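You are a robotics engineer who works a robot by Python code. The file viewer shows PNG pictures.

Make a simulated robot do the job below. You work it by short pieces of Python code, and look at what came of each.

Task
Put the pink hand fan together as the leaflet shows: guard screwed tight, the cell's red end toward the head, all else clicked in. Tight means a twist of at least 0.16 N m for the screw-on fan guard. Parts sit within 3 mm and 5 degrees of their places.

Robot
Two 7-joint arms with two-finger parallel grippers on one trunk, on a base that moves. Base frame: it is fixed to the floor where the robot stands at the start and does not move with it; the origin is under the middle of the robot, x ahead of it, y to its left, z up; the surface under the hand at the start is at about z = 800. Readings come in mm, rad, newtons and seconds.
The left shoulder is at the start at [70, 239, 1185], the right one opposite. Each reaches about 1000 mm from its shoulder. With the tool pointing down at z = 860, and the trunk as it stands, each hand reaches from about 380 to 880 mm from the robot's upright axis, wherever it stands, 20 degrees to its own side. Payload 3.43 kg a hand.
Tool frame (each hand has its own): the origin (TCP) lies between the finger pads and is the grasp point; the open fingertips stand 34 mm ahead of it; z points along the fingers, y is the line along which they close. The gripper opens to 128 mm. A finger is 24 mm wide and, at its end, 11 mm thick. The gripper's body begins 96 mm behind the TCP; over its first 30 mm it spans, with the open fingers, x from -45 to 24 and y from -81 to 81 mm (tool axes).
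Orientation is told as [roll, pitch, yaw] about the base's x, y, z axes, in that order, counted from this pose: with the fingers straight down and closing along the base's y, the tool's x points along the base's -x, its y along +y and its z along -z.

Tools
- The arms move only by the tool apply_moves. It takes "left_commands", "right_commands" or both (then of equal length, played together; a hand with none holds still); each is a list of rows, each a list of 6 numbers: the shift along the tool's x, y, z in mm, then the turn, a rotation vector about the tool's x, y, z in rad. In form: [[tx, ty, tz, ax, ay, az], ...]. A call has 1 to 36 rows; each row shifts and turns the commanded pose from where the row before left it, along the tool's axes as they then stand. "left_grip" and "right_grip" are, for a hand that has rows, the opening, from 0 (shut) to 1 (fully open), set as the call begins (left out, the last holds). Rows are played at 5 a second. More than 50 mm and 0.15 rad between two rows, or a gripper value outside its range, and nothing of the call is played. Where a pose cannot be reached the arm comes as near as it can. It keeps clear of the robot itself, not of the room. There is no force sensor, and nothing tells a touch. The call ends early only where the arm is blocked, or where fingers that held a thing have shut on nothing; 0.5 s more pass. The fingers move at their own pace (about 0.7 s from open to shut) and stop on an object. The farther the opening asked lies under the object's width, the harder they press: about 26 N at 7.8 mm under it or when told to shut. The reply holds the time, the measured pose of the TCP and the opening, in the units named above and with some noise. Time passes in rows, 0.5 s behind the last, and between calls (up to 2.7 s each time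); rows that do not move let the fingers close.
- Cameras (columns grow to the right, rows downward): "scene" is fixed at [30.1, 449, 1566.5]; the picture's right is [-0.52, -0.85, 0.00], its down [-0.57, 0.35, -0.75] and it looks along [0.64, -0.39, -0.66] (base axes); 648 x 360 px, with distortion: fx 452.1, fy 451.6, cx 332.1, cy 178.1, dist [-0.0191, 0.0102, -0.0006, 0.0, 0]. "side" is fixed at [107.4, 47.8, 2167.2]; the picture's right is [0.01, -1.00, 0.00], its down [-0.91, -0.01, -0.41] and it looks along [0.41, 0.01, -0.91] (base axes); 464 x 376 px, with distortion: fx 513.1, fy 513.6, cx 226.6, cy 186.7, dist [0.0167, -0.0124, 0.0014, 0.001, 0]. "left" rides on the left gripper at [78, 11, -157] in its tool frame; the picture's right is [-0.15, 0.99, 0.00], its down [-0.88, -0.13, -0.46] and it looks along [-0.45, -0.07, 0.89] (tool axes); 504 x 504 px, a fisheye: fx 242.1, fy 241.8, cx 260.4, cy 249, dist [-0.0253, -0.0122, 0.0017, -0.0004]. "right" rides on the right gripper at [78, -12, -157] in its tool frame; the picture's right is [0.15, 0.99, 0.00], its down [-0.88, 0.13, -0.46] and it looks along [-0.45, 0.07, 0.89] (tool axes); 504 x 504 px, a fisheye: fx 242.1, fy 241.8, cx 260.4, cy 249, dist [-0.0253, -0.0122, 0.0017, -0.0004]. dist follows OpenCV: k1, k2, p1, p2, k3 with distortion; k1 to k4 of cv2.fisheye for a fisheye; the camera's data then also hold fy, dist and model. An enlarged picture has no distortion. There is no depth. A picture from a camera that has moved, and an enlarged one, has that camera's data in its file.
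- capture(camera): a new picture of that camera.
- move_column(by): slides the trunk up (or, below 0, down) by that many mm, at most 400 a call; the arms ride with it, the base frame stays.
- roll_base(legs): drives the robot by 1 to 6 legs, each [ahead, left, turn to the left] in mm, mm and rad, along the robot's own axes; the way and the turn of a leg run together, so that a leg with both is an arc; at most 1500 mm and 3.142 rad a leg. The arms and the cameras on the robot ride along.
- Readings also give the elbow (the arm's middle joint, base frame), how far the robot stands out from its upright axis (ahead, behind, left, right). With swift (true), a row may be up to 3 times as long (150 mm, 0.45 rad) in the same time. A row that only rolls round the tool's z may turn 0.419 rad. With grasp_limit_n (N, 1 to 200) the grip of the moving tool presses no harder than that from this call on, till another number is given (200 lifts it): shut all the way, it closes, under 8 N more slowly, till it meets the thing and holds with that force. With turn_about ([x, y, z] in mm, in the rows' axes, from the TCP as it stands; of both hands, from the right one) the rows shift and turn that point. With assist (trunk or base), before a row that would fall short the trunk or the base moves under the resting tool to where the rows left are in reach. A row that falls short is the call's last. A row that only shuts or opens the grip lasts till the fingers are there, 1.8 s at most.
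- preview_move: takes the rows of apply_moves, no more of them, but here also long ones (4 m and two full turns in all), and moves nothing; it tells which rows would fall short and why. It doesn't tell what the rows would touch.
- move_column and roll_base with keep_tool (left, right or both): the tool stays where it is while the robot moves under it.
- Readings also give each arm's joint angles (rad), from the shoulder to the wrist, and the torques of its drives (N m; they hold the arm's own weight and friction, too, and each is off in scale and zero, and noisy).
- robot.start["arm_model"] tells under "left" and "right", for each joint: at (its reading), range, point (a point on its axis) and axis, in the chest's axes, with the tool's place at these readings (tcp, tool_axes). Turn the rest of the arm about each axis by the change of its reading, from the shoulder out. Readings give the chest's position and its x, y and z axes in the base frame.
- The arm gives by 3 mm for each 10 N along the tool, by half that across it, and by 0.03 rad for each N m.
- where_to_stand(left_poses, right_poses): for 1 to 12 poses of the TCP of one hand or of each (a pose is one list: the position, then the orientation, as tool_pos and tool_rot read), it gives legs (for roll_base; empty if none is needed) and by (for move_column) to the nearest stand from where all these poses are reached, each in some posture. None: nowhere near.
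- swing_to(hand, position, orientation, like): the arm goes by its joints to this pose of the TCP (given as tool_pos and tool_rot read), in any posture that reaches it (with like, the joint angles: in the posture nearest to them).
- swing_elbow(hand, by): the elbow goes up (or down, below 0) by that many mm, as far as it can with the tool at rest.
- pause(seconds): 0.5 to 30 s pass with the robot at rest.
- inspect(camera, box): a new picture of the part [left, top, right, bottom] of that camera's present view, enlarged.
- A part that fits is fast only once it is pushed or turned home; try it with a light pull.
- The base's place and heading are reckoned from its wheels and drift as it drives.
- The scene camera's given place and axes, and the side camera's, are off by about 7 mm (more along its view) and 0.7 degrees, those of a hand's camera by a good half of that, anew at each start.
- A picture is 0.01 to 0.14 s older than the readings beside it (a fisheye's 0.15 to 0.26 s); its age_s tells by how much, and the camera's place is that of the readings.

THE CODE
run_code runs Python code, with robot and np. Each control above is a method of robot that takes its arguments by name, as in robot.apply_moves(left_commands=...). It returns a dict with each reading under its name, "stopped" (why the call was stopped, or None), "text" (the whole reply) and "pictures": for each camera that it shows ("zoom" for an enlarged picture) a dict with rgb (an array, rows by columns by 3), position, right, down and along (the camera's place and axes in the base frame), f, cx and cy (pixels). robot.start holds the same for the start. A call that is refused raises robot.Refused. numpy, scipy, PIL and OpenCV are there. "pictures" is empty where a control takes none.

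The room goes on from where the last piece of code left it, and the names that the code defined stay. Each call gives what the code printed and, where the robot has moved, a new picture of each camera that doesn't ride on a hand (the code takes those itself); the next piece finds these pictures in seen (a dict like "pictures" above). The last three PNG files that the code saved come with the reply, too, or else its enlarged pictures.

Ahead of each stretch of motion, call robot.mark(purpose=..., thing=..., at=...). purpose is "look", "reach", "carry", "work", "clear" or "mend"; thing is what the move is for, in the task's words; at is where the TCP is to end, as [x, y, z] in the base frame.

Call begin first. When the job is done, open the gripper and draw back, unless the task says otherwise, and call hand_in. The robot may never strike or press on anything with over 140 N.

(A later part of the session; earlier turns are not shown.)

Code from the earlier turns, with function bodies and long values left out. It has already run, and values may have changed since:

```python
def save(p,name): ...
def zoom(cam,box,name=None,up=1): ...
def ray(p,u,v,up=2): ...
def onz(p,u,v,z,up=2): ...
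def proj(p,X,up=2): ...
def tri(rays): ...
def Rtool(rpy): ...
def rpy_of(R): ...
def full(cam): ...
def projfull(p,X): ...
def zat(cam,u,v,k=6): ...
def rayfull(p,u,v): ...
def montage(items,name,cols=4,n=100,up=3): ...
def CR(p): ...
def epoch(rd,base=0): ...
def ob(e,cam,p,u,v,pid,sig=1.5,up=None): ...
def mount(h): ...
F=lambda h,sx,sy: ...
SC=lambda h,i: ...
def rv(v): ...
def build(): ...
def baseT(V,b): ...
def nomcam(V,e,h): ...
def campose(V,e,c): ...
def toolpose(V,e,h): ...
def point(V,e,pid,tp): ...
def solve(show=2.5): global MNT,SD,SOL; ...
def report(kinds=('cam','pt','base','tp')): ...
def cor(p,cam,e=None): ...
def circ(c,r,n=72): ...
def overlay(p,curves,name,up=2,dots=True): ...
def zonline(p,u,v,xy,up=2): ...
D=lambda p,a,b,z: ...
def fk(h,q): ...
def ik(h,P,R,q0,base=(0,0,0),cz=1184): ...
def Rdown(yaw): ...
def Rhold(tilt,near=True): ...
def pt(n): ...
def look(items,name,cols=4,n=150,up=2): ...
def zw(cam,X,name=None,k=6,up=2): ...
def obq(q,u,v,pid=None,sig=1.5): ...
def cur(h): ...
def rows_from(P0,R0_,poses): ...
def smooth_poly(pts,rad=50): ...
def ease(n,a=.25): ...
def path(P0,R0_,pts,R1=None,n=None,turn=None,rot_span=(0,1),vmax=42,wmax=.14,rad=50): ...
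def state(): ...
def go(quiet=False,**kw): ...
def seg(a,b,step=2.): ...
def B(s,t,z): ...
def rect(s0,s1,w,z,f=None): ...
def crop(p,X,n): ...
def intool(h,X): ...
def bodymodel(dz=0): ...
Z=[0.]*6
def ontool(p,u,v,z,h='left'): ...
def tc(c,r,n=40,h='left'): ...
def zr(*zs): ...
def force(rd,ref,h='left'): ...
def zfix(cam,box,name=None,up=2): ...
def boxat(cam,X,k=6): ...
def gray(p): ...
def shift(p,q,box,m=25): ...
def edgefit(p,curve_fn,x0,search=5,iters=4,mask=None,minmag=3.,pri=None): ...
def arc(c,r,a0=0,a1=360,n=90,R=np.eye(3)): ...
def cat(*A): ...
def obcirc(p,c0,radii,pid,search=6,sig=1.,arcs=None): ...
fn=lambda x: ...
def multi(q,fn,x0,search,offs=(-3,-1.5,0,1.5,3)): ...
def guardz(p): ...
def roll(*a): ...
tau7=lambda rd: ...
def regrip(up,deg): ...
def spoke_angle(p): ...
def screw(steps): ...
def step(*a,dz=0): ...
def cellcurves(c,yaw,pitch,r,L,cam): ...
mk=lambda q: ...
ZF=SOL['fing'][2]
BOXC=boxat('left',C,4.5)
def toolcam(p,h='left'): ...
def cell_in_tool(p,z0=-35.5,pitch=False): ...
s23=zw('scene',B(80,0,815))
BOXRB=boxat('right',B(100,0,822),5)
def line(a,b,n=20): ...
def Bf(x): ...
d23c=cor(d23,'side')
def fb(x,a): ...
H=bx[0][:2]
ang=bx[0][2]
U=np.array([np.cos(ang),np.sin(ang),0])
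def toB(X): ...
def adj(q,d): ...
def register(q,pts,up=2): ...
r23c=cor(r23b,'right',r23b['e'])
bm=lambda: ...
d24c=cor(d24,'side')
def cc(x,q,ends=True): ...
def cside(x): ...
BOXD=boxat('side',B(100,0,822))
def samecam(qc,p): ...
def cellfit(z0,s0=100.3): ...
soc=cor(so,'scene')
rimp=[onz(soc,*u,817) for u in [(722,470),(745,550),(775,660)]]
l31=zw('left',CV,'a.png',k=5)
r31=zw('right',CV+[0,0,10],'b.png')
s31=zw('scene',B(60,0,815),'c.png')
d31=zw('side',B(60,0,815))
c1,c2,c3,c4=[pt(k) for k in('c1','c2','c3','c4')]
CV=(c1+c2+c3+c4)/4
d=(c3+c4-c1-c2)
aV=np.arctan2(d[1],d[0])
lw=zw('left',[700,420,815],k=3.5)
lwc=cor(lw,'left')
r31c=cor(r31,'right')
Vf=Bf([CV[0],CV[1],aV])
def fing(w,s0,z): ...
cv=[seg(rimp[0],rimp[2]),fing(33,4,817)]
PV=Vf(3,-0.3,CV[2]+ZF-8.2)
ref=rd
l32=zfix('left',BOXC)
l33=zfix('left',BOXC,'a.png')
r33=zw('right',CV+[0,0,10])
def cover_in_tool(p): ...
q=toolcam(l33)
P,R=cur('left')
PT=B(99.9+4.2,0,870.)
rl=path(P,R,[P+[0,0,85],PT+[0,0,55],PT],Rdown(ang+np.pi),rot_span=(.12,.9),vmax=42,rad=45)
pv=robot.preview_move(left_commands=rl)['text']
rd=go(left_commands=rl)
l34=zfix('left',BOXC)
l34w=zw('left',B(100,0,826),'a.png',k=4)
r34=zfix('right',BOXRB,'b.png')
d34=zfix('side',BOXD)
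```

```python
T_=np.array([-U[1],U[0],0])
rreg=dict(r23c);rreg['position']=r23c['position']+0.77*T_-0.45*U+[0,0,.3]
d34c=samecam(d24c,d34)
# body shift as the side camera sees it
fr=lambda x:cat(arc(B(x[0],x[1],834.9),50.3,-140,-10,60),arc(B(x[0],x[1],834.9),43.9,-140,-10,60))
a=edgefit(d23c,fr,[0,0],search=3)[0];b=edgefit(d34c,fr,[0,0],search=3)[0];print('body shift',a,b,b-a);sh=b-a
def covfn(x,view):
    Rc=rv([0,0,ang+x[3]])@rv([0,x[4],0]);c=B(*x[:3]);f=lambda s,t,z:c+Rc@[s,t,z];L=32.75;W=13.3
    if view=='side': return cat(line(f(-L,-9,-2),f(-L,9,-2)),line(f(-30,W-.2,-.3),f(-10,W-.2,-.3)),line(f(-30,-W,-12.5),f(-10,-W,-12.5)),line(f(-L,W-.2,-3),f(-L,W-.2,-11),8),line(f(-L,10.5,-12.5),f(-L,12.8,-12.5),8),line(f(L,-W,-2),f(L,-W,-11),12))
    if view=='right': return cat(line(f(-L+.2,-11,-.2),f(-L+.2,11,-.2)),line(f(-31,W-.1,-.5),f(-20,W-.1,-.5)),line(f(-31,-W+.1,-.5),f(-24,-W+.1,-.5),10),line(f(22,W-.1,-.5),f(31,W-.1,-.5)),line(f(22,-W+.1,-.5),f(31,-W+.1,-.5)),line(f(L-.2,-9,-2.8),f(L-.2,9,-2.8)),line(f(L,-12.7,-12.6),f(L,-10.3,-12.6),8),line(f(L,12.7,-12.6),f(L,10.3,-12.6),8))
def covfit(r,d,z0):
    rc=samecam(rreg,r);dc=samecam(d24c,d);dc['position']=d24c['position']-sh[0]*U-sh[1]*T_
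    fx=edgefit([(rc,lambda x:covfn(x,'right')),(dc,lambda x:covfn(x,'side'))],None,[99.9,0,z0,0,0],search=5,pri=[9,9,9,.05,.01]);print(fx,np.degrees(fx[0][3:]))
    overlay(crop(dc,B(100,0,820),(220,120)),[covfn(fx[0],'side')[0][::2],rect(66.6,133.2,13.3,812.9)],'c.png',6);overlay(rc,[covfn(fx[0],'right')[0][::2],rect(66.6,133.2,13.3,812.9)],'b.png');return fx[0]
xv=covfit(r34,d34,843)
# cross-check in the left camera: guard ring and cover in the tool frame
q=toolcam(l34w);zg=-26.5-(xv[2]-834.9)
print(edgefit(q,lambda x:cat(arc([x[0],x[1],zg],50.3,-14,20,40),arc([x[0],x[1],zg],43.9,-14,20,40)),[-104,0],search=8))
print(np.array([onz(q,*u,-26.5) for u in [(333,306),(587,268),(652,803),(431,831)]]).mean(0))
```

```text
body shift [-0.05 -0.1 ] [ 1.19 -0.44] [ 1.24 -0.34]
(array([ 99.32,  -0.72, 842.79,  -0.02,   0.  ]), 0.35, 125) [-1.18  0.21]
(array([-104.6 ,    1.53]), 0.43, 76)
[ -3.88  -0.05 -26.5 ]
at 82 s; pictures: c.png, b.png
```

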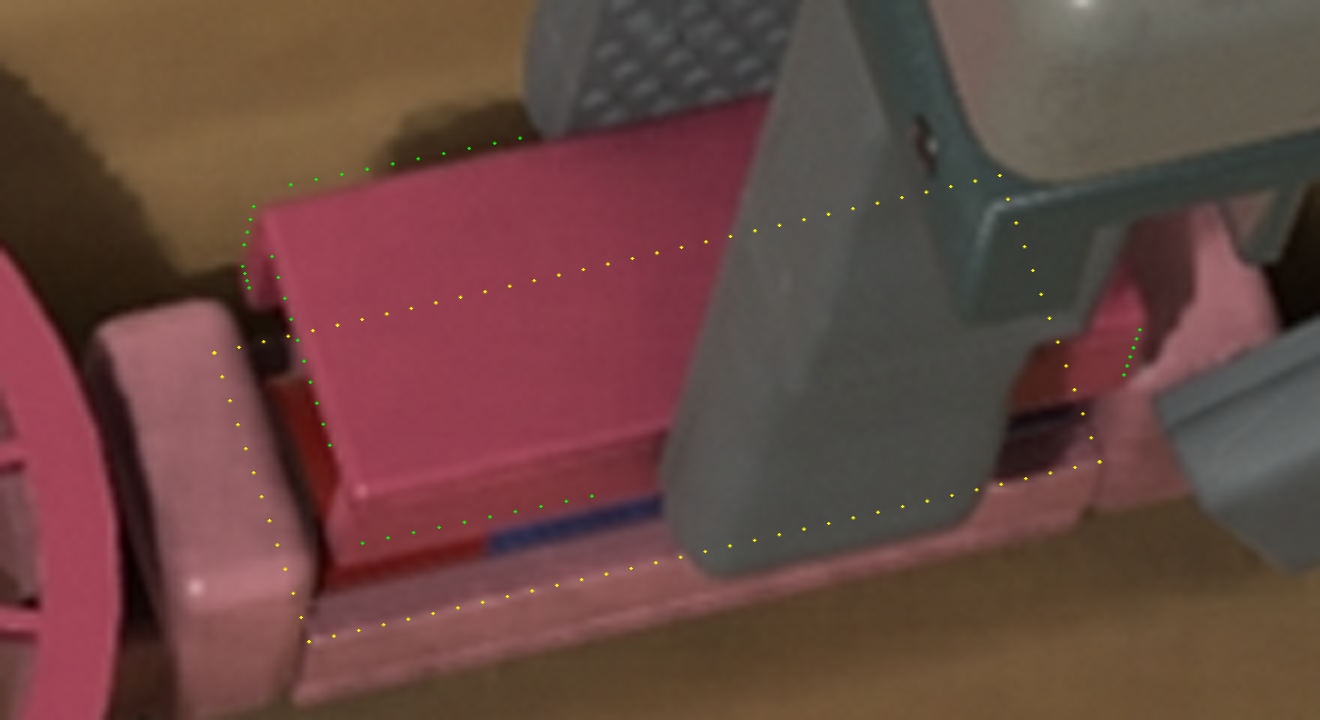

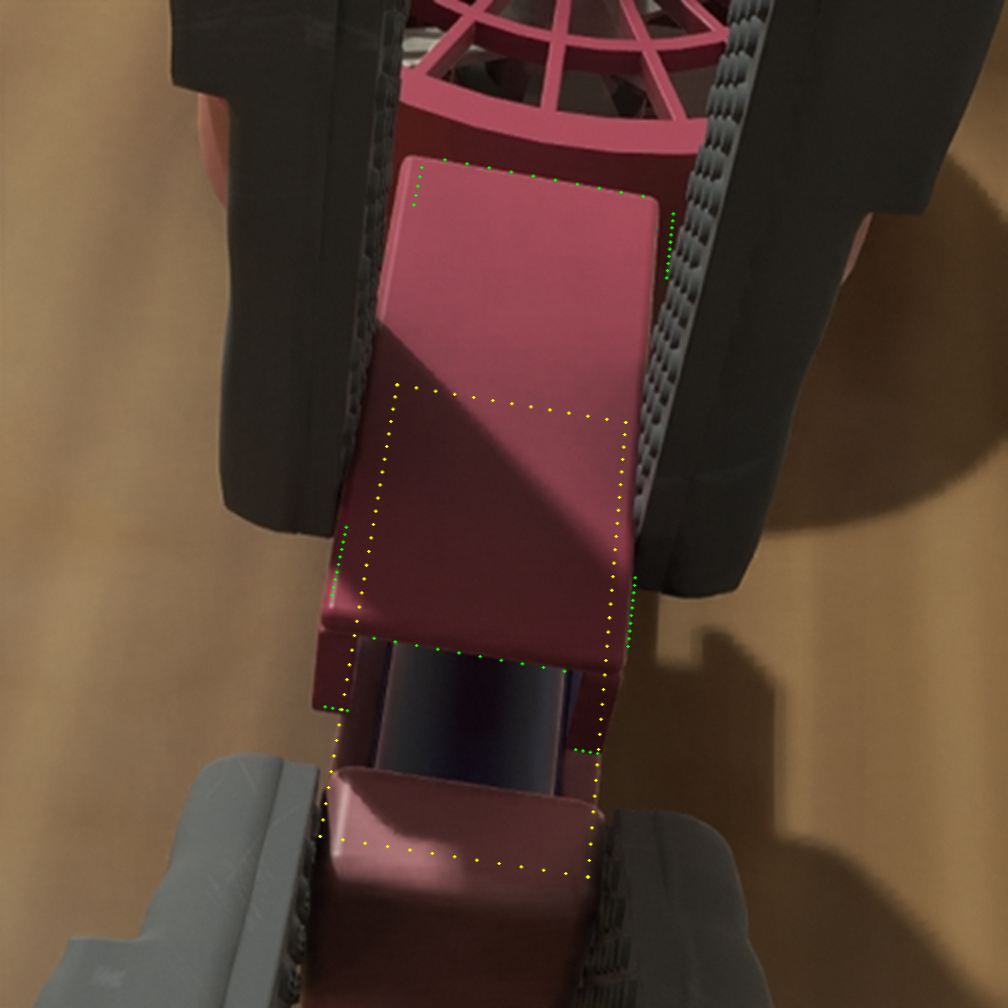

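```python
def covfit(r,d,z0,s0=99.9,t0=0):
    rc=samecam(rreg,r);dc=samecam(d24c,d);b=edgefit(dc,fr,[1.2,-.4],search=3)[0];sh=b-a;print('shift',sh)
    dc['position']=d24c['position']-sh[0]*U-sh[1]*T_
    fx=edgefit([(rc,lambda x:covfn(x,'right')),(dc,lambda x:covfn(x,'side'))],None,[s0,t0,z0,0,0],search=4,pri=[9,9,9,.05,.01]);print(fx,np.degrees(fx[0][3:]))
    overlay(crop(dc,B(100,0,820),(220,120)),[covfn(fx[0],'side')[0][::2],rect(66.6,133.2,13.3,812.9)],'c.png',6);overlay(rc,[covfn(fx[0],'right')[0][::2],rect(66.6,133.2,13.3,812.9)],'b.png');return fx[0]
xv=covfit(r34,d34,843,99.4,-1.8)
P,R=cur('left');print('tool z in body axes',R[:,2]@U,R[:,2]@T_)
lc=cor(l34w,'left');lc['position']=lc['position']+B(*xv[:3])-(P+R@[-3.95,.1,26.5])
overlay(crop(lc,B(100,0,826),(260,460)),[np.vstack([rect(133.2,147.3,13.3,825.7),rect(54.3,66.6,13.3,825.7),circ([*H,834.9],50.3,200)]),rect(66.6,147.3,13.3,800.1)],'a.png',3)
```

```text
shift [ 1.24 -0.34]
(array([ 99.26,  -1.48, 842.77,   0.  ,   0.  ]), 0.25, 181) [0.19 0.18]
tool z in body axes -0.0057032811435104545 -0.0018031978150850805
at 82 s; pictures: c.png, b.png, a.png
```

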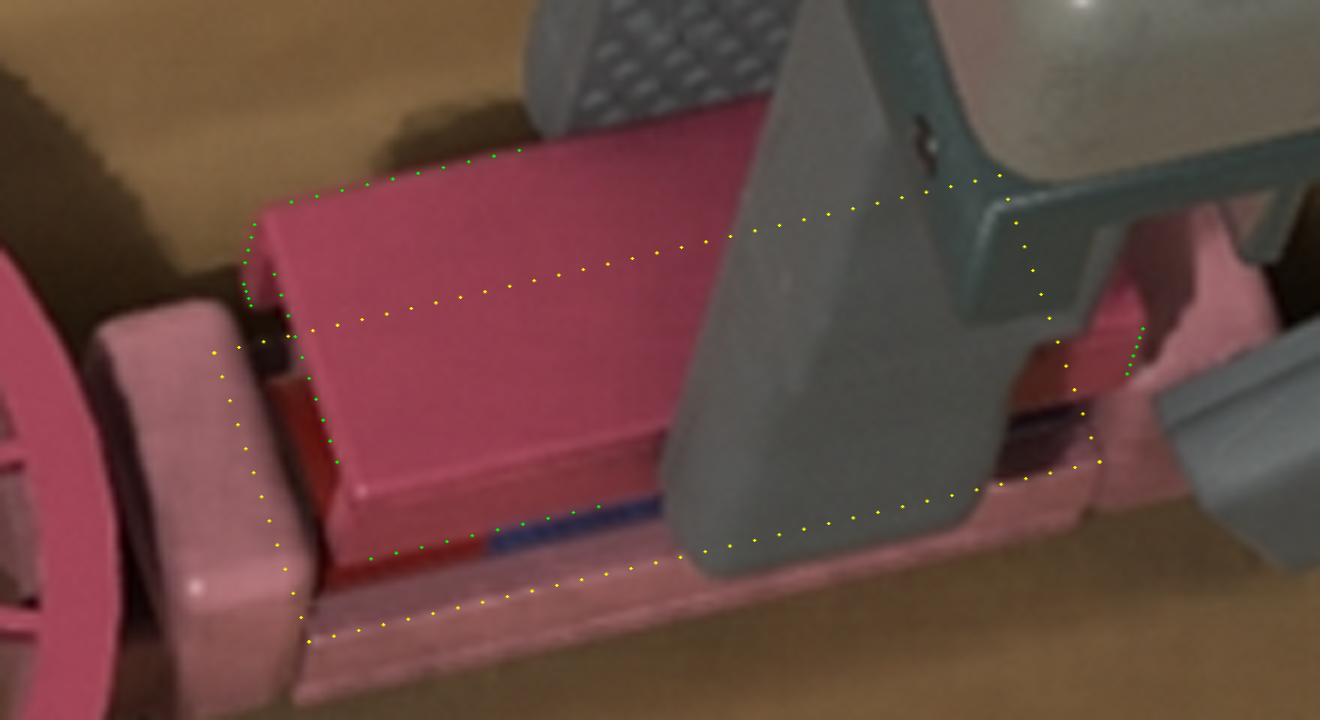

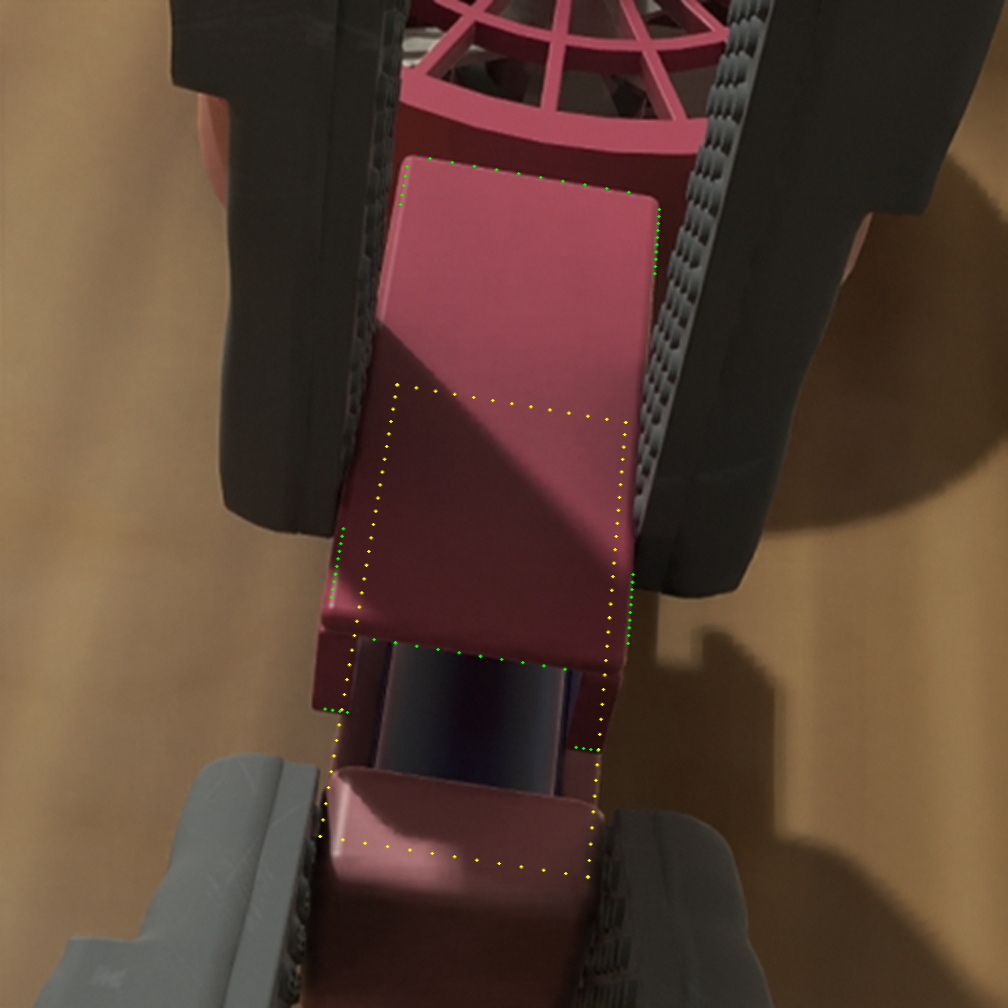

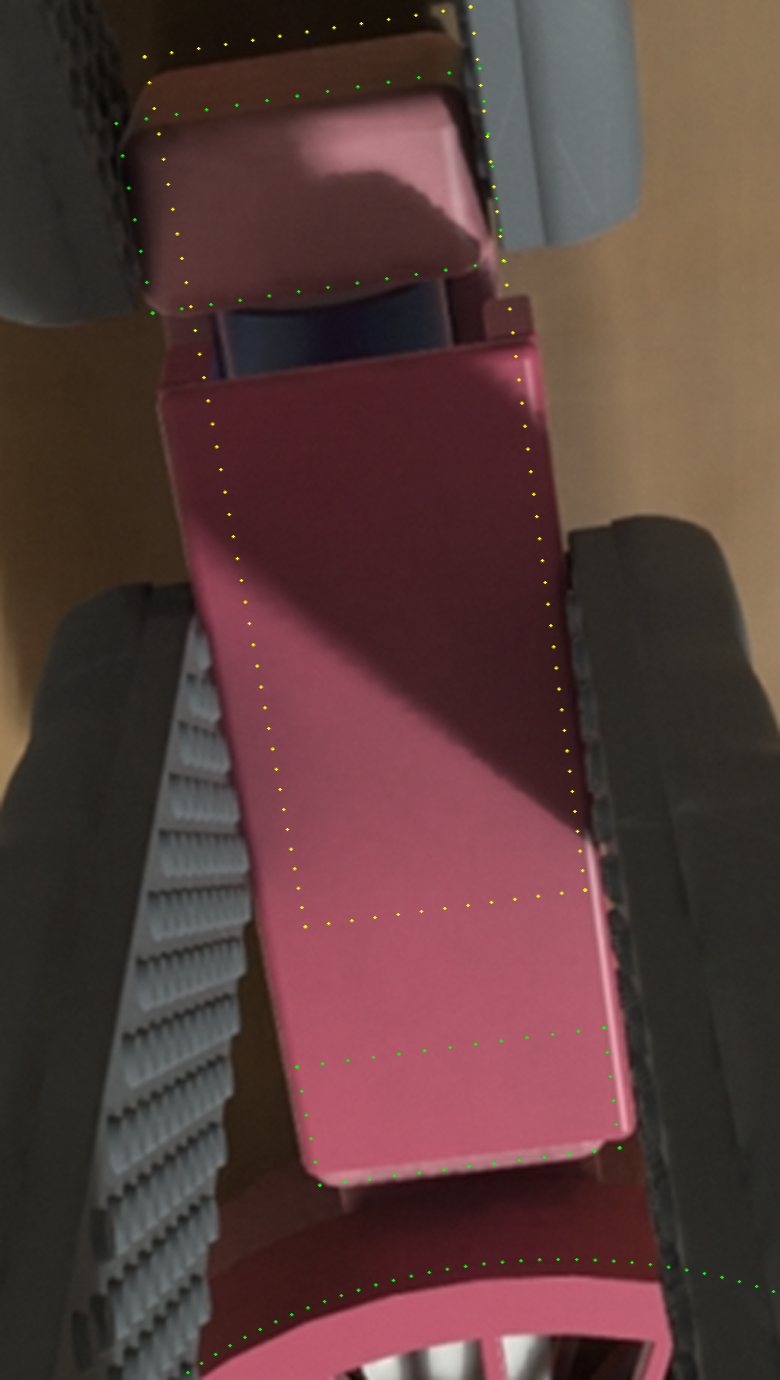

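```python
l35=zfix('left',BOXC);r35=zfix('right',BOXRB);d35=zfix('side',BOXD)
print(l35['age_s'],d35['age_s'],'left',shift(l34,l35,(330,40,600,200)),'right',shift(r34,r35,(380,130,690,260)),'side',shift(d34,d35,(300,300,480,440)))
xv=covfit(r35,d35,843,99.4,-1.7)
l35w=zw('left',B(100,0,826),k=4)
lc=cor(l35w,'left');lc['position']=lc['position']+B(*xv[:3])-(P+R@[-3.95,.1,26.5])
overlay(crop(lc,B(100,0,826),(260,460)),[np.vstack([rect(133.2,147.3,13.3,825.7),rect(54.3,66.6,13.3,825.7),circ([*H,834.9],50.3,200)]),rect(66.6,147.3,13.3,800.1)],'a.png',3)
```

```text
0.218 0.085 left [0. 0. 1.] right [-0.01 -0.    1.  ] side [ 0.02 -0.01  1.  ]
shift [ 1.24 -0.34]
(array([ 99.26,  -1.48, 842.77,   0.  ,   0.  ]), 0.25, 184) [0.2  0.18]
at 82 s; pictures: c.png, b.png, a.png
```

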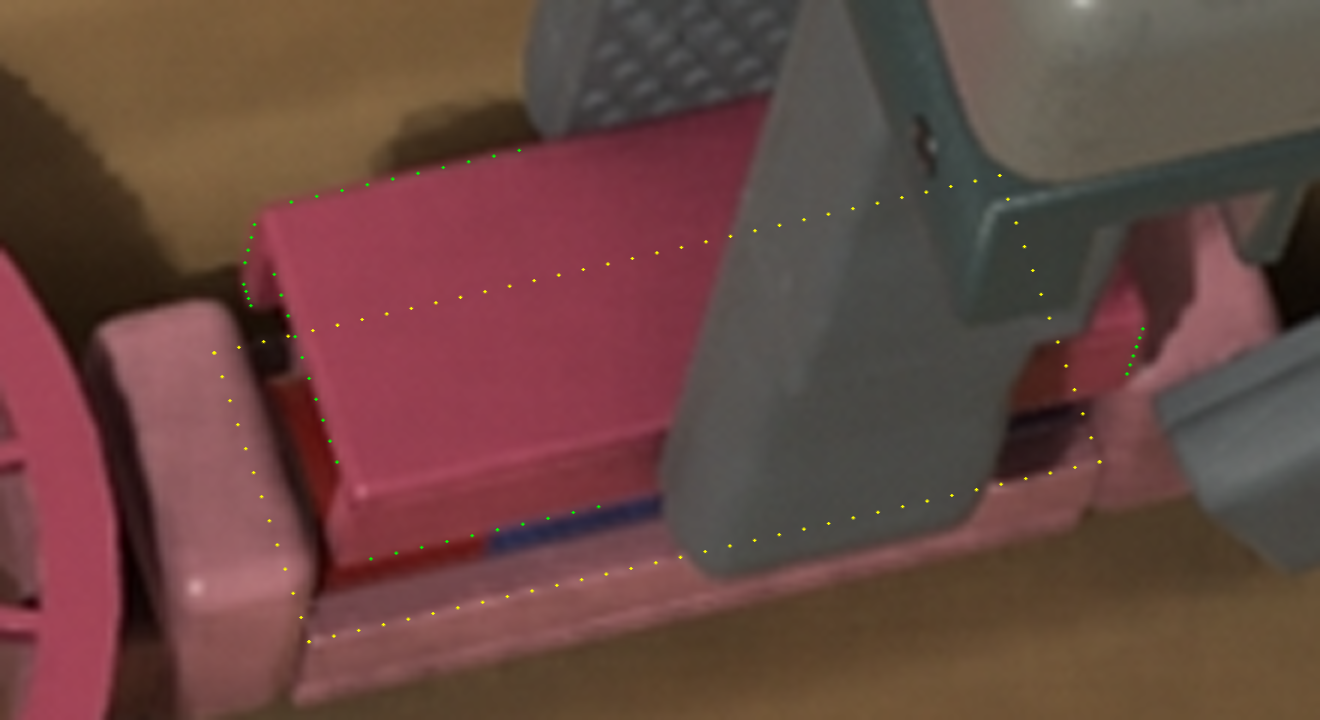

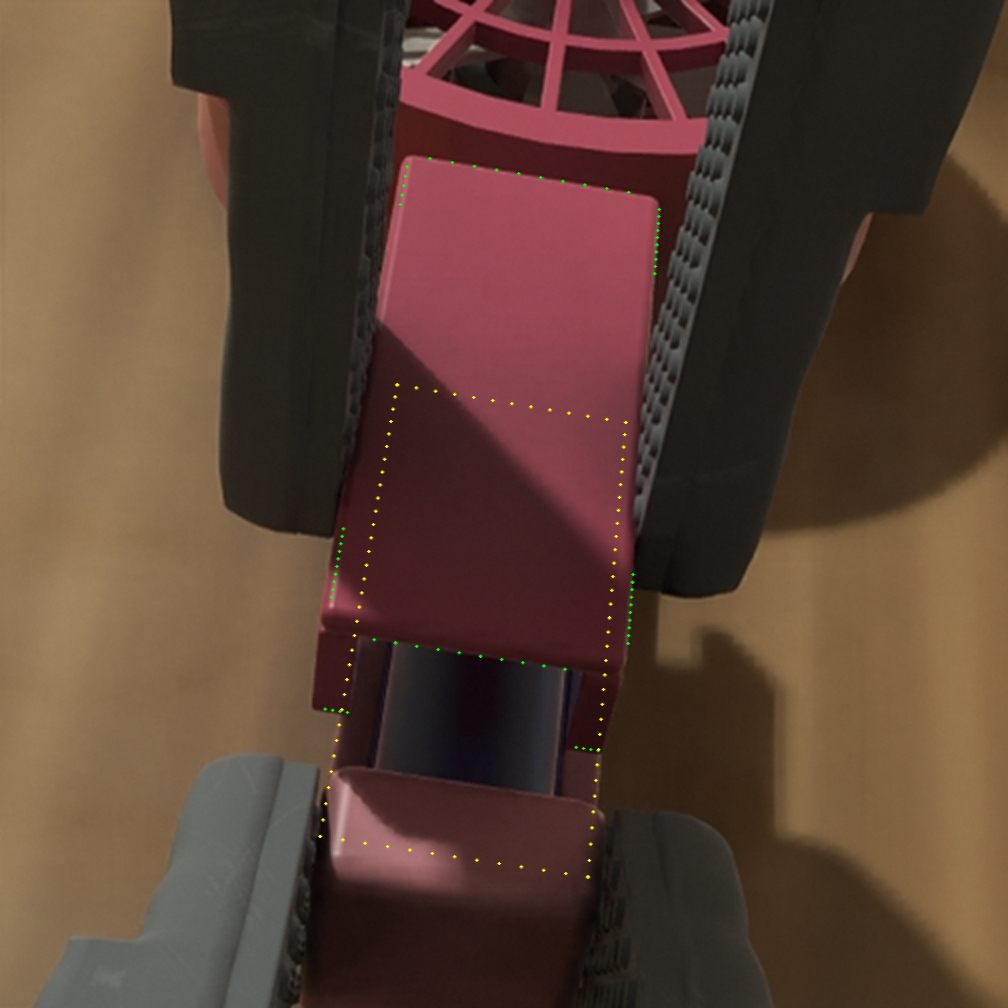

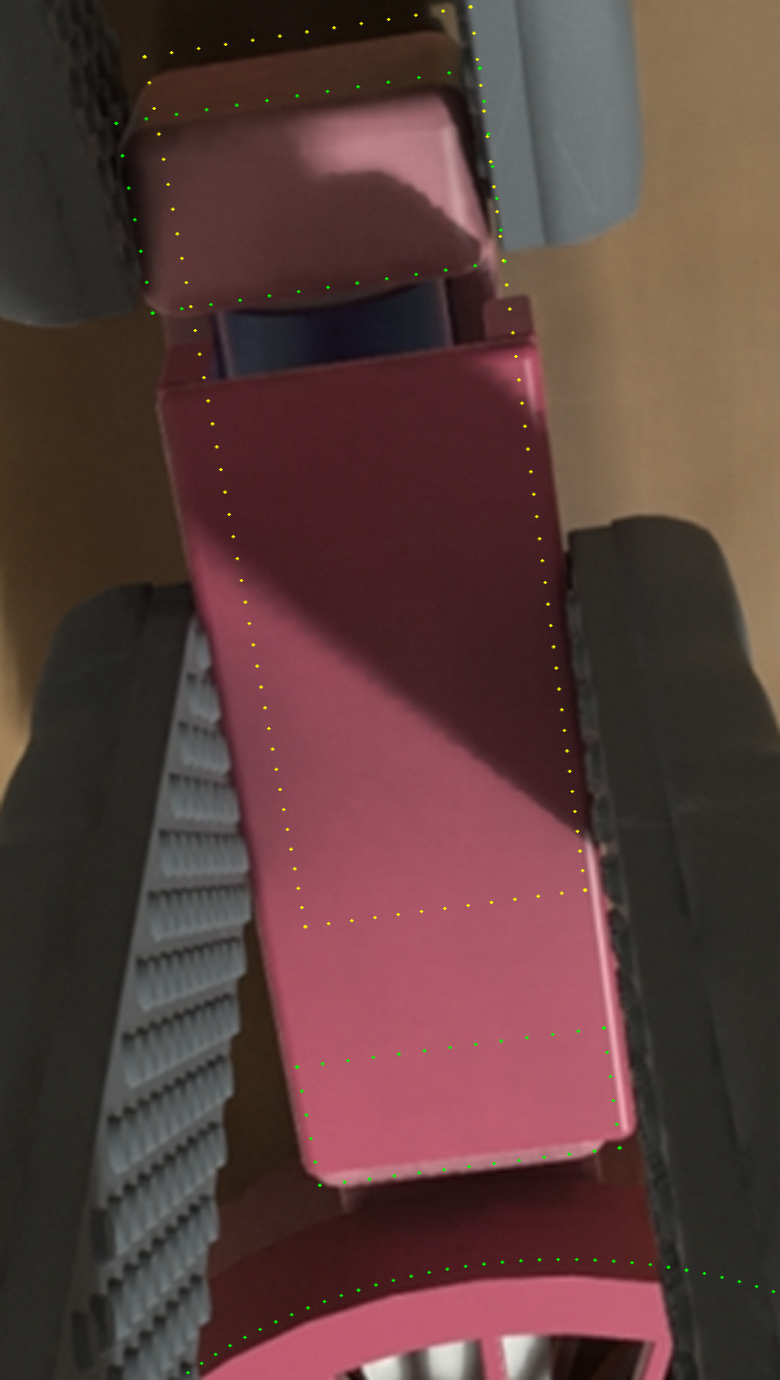

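```python
robot.mark(purpose='carry',thing='cell cover',at=B(105,0,852).round().tolist())
rd=go(left_commands=[[.3,-1.4,2.4,0,0,0],[0,-.1,.5,0,0,0]]);ref=rd
def covlook(z0,s0=99.8):
    r=zfix('right',BOXRB);d=zfix('side',BOXD);xv=covfit(r,d,z0,s0,0);P,R=cur('left')
    lw=zw('left',B(100,0,826),k=4);lc=cor(lw,'left');lc['position']=lc['position']+B(*xv[:3])-(P+R@[-3.95,.1,26.5])
    g=edgefit(lc,lambda x:cat(arc(B(x[0],x[1],834.9),50.3,-85,-60,40),arc(B(x[0],x[1],834.9),44,-85,-60,40)),[0,0],search=8,pri=[9,.1]);print('left cam says s',xv[0]-g[0][0],g)
    overlay(crop(lc,B(100,0,826),(260,460)),[np.vstack([rect(133.2,147.3,13.3,825.7),rect(54.3,66.6,13.3,825.7),circ([*H,834.9],50.3,200)]),rect(66.6,147.3,13.3,800.1)],'a.png',3);return xv,r,zfix('left',BOXC)
xv,r36,l36=covlook(839.9)
```

```text
["left joints allow a turn about the tool's z of: [2.793, -3.142]"]
left P [ 765.58 -157.96  866.89] rpy [0.0031, -0.0061, 1.822] grip 26.2 
   q [1.44, 0.129, -1.588, 1.342, -1.693, 1.511, -0.101] tau [29.11, -1.45, 8.46, 0.98, 0.13, -0.03, 0.28]
right P [ 782.93 -223.26  832.35] rpy [-0.0029, 1.0468, -1.3031] grip 25.9 
   q [1.098, 0.559, -1.3, 1.105, -0.86, 1.265, -1.599] tau [32.1, 0.86, 12.05, 5.39, 1.4, -0.45, -0.05]
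t 82.6 stopped None chest [126.7, -120.9, 1187.9]
shift [ 1.25 -0.34]
(array([ 99.03,   0.13, 839.54,   0.  ,  -0.01]), 0.25, 148) [ 0.08 -0.56]
left cam says s 97.69967275211468 (array([1.33, 0.53]), 0.41, 81)
at 83 s; pictures: scene, side, c.png, b.png, a.png
```

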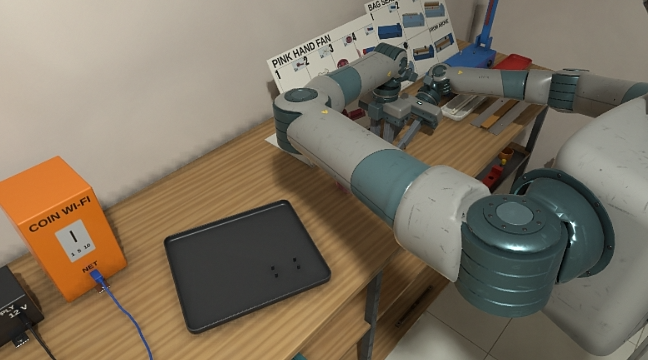

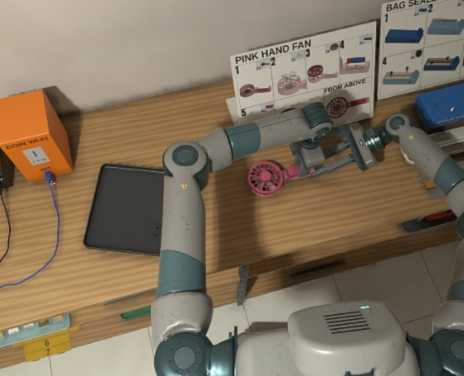

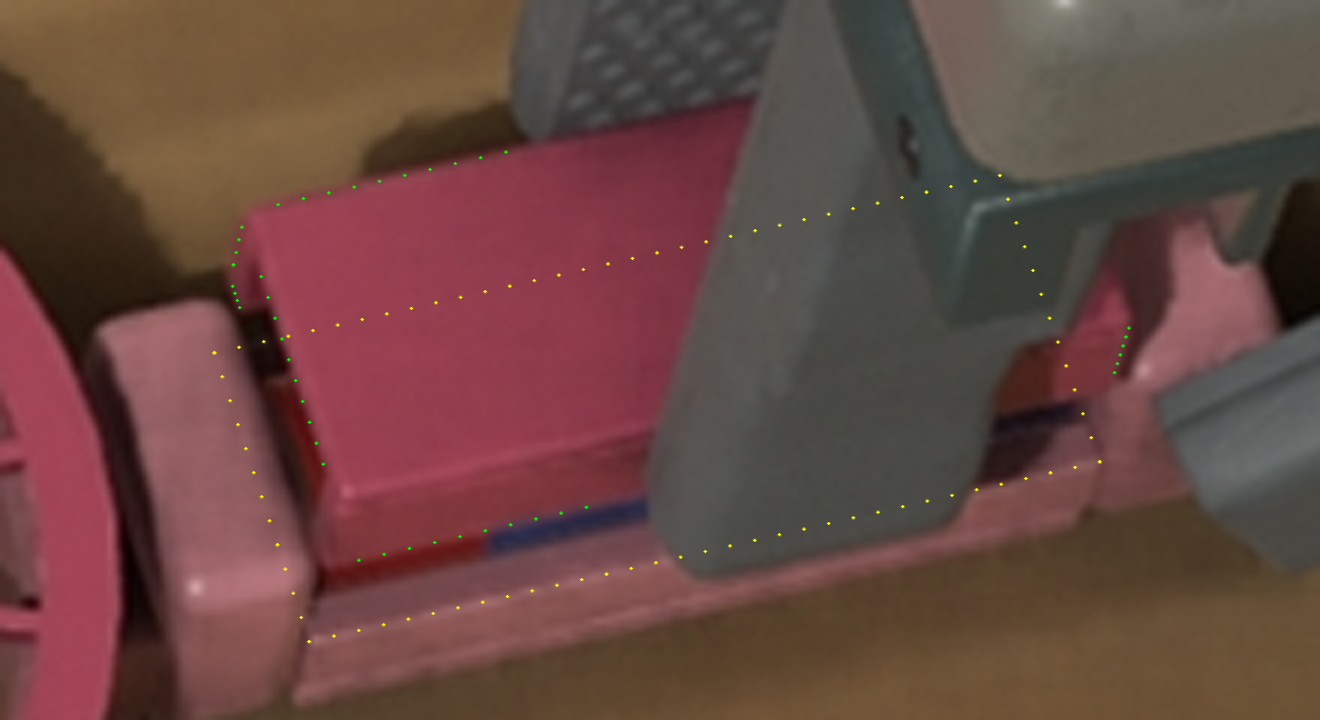

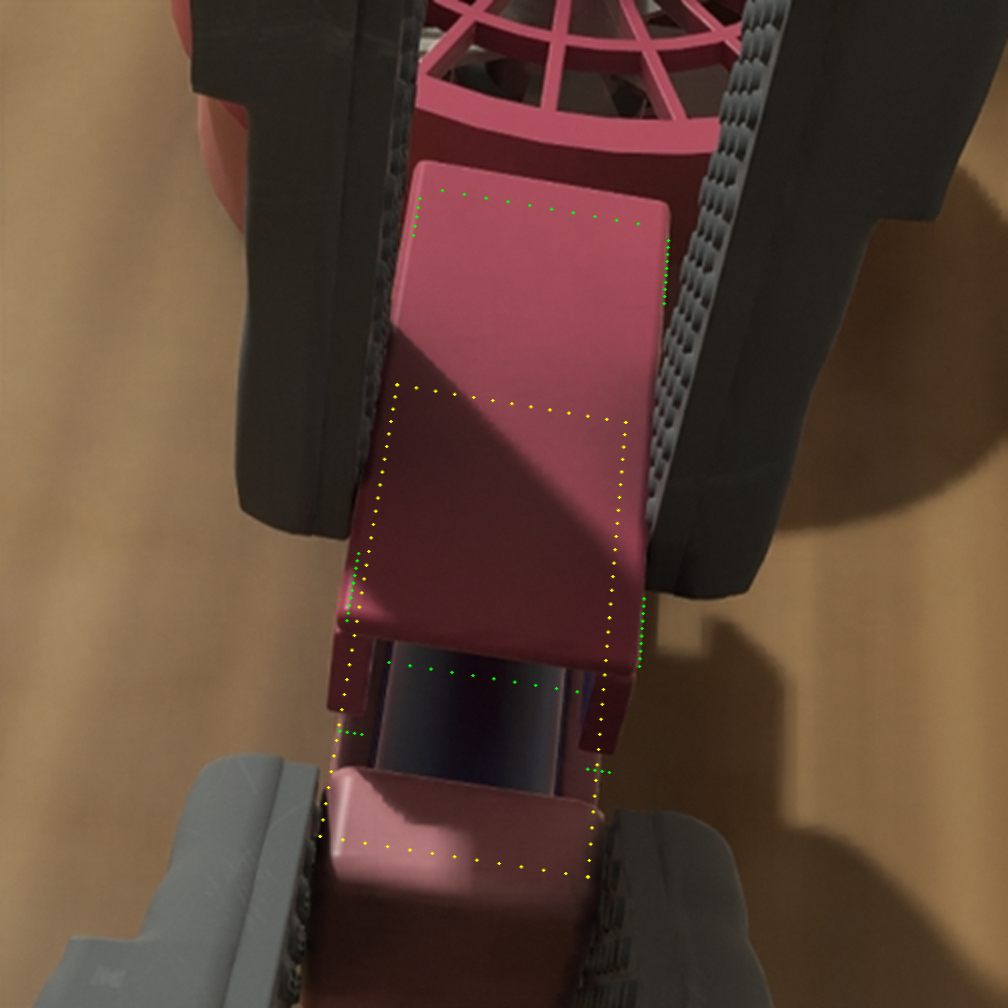

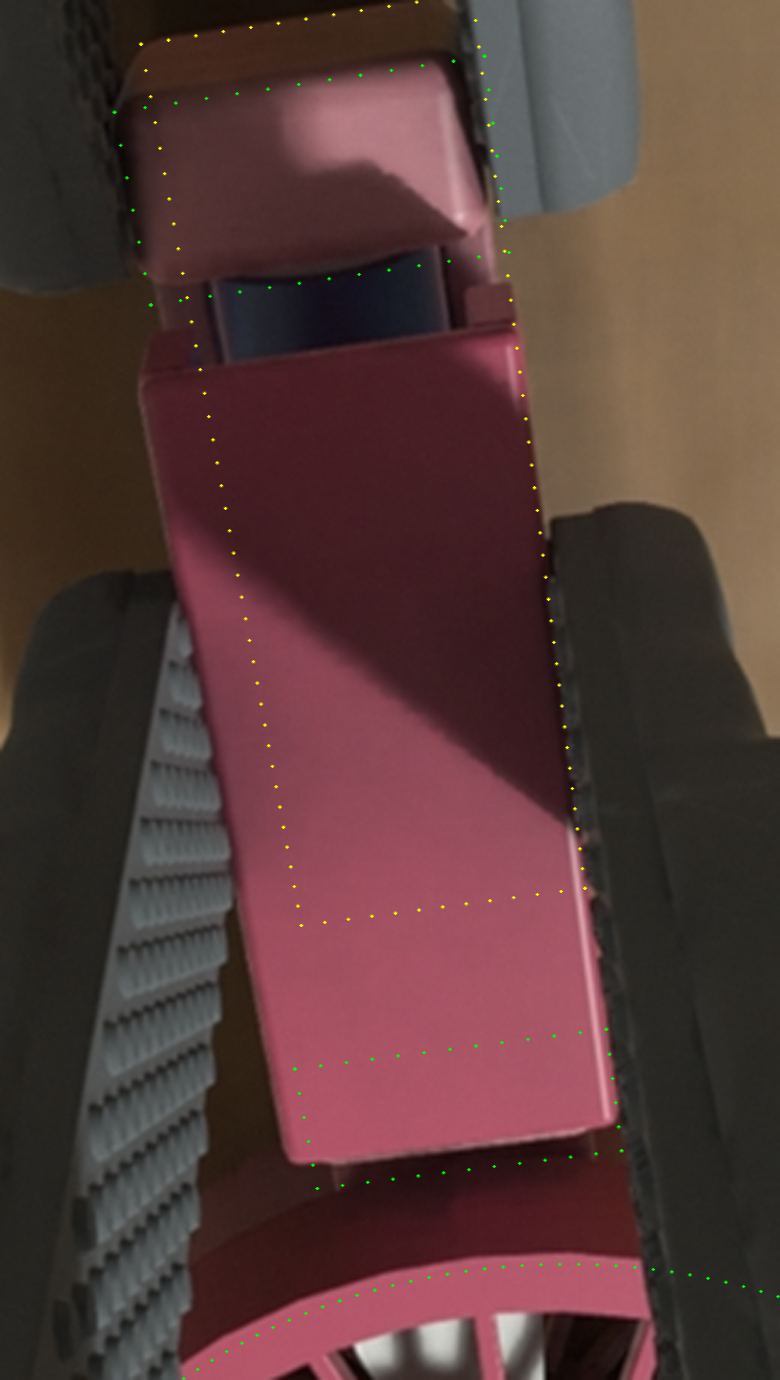

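```python
def settle():
    rd=robot.pause(seconds=.5);epoch(rd,1);return rd
rd=settle();ref=rd;state()
xv,r36,l36=covlook(839.9,99.1)
```

```text
left P [ 765.53 -157.94  866.79] rpy [0.0028, -0.0062, 1.8218] grip 26.2 
   q [1.44, 0.129, -1.588, 1.342, -1.693, 1.511, -0.101] tau [29.52, -1.1, 8.94, 1.18, 0.24, 0.09, 0.34]
right P [ 782.96 -223.25  832.35] rpy [-0.0026, 1.0467, -1.3028] grip 25.9 
   q [1.098, 0.559, -1.3, 1.105, -0.86, 1.265, -1.599] tau [32.5, 0.17, 12.12, 4.99, 1.46, -0.45, -0.04]
t 83.1 stopped None chest [126.7, -120.9, 1187.9]
shift [ 1.24 -0.35]
(array([ 98.94,   0.26, 839.77,  -0.  ,  -0.05]), 0.28, 177) [-0.22 -2.6 ]
left cam says s 99.07199789985205 (array([-0.13,  0.22]), 0.33, 81)
at 83 s; pictures: scene, side, c.png, b.png, a.png
```

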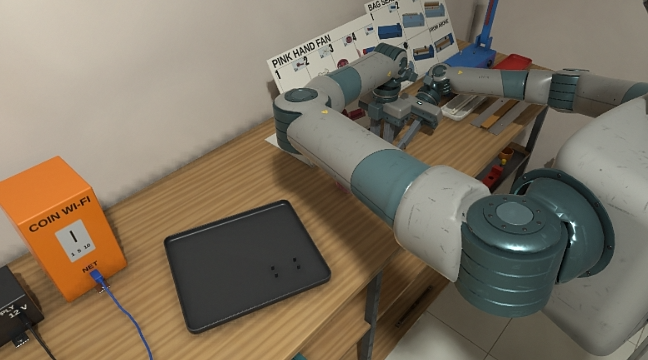

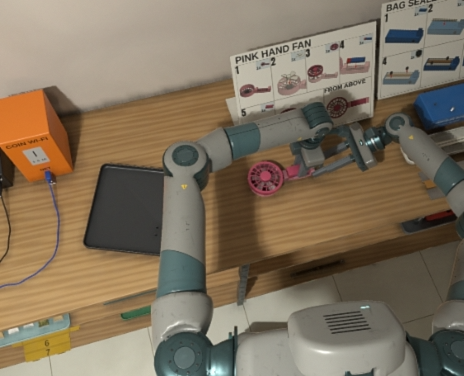

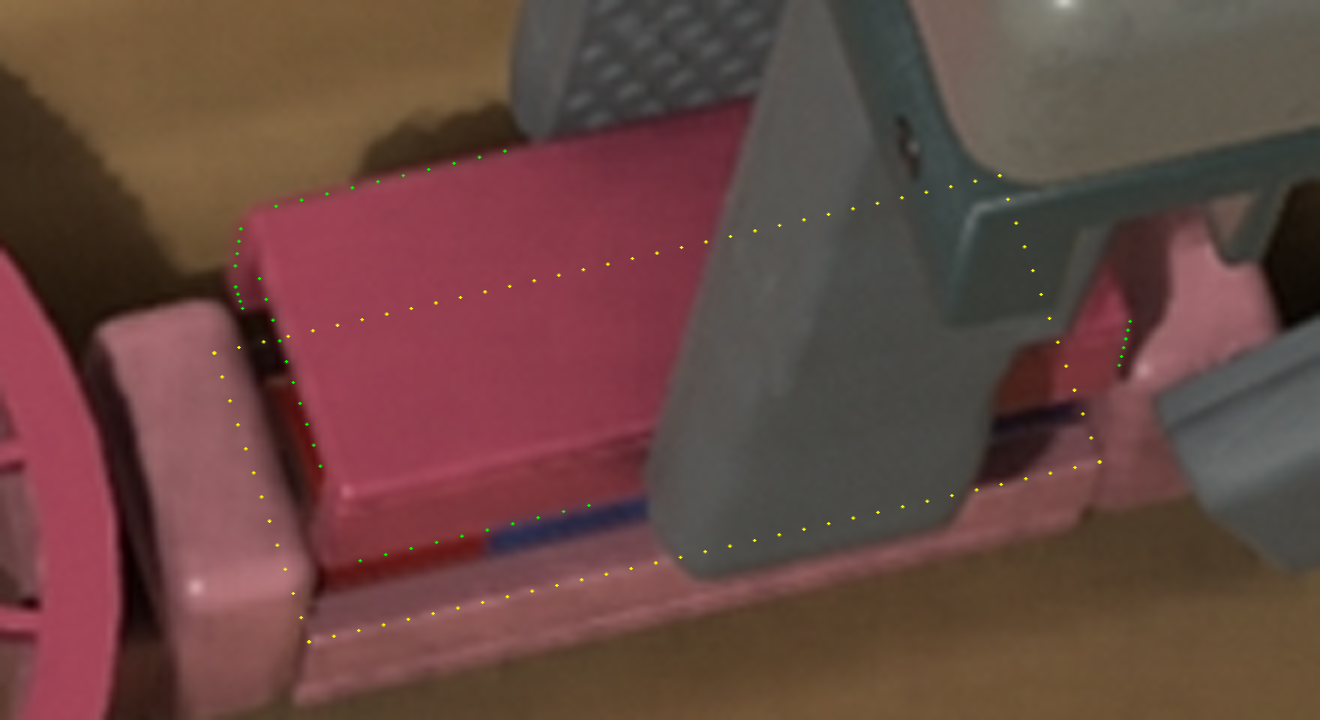

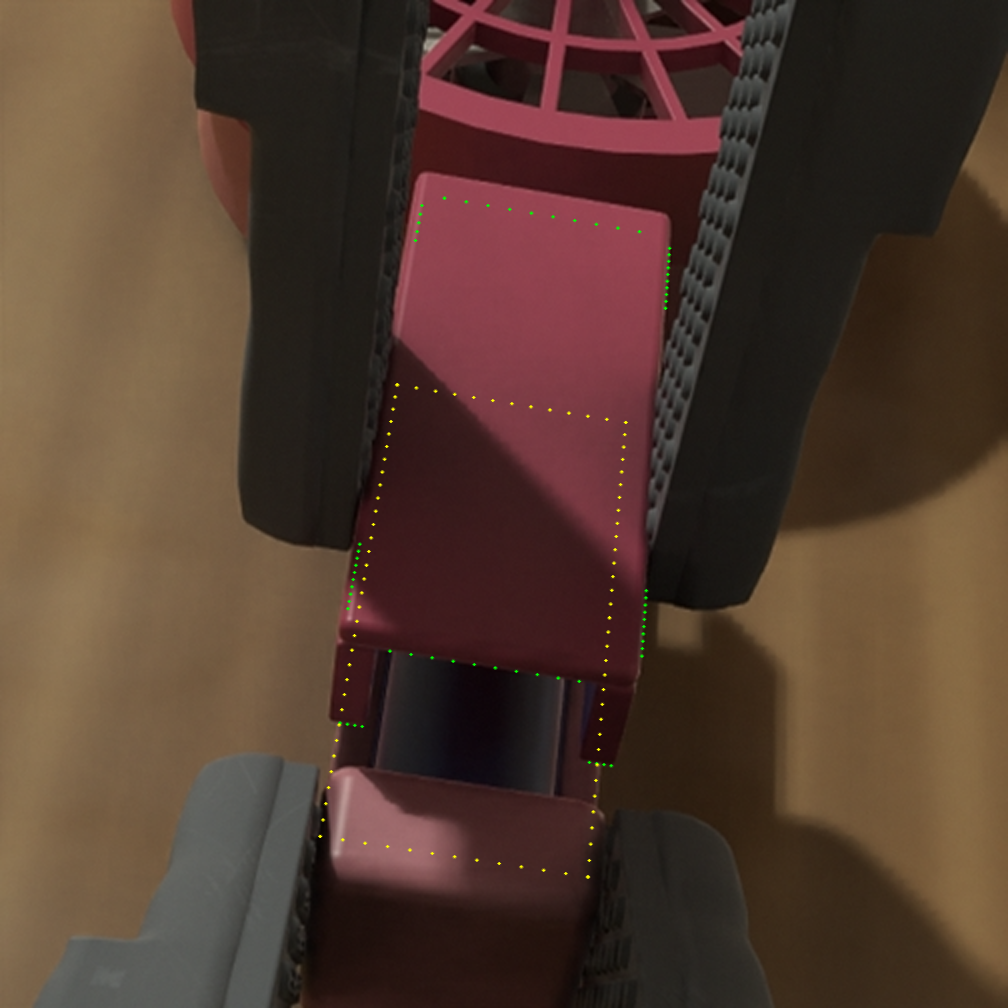

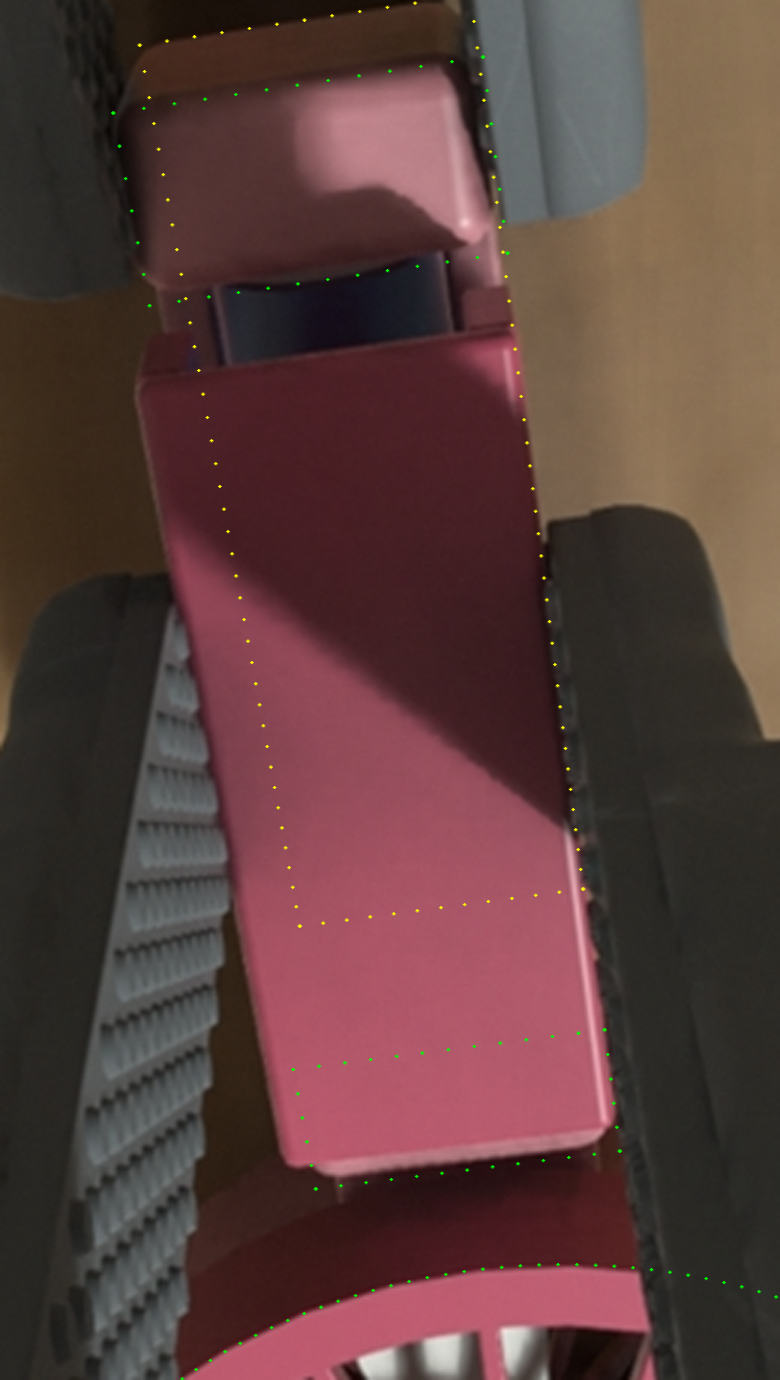

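```python
xv,r36,l36=covlook(840.8,98.8)
```

```text
shift [ 1.23 -0.35]
(array([ 98.67,   0.07, 840.82,   0.  ,  -0.  ]), 0.26, 189) [ 0.15 -0.  ]
left cam says s 99.83156747837263 (array([-1.16,  0.23]), 0.35, 81)
at 83 s; pictures: c.png, b.png, a.png
```

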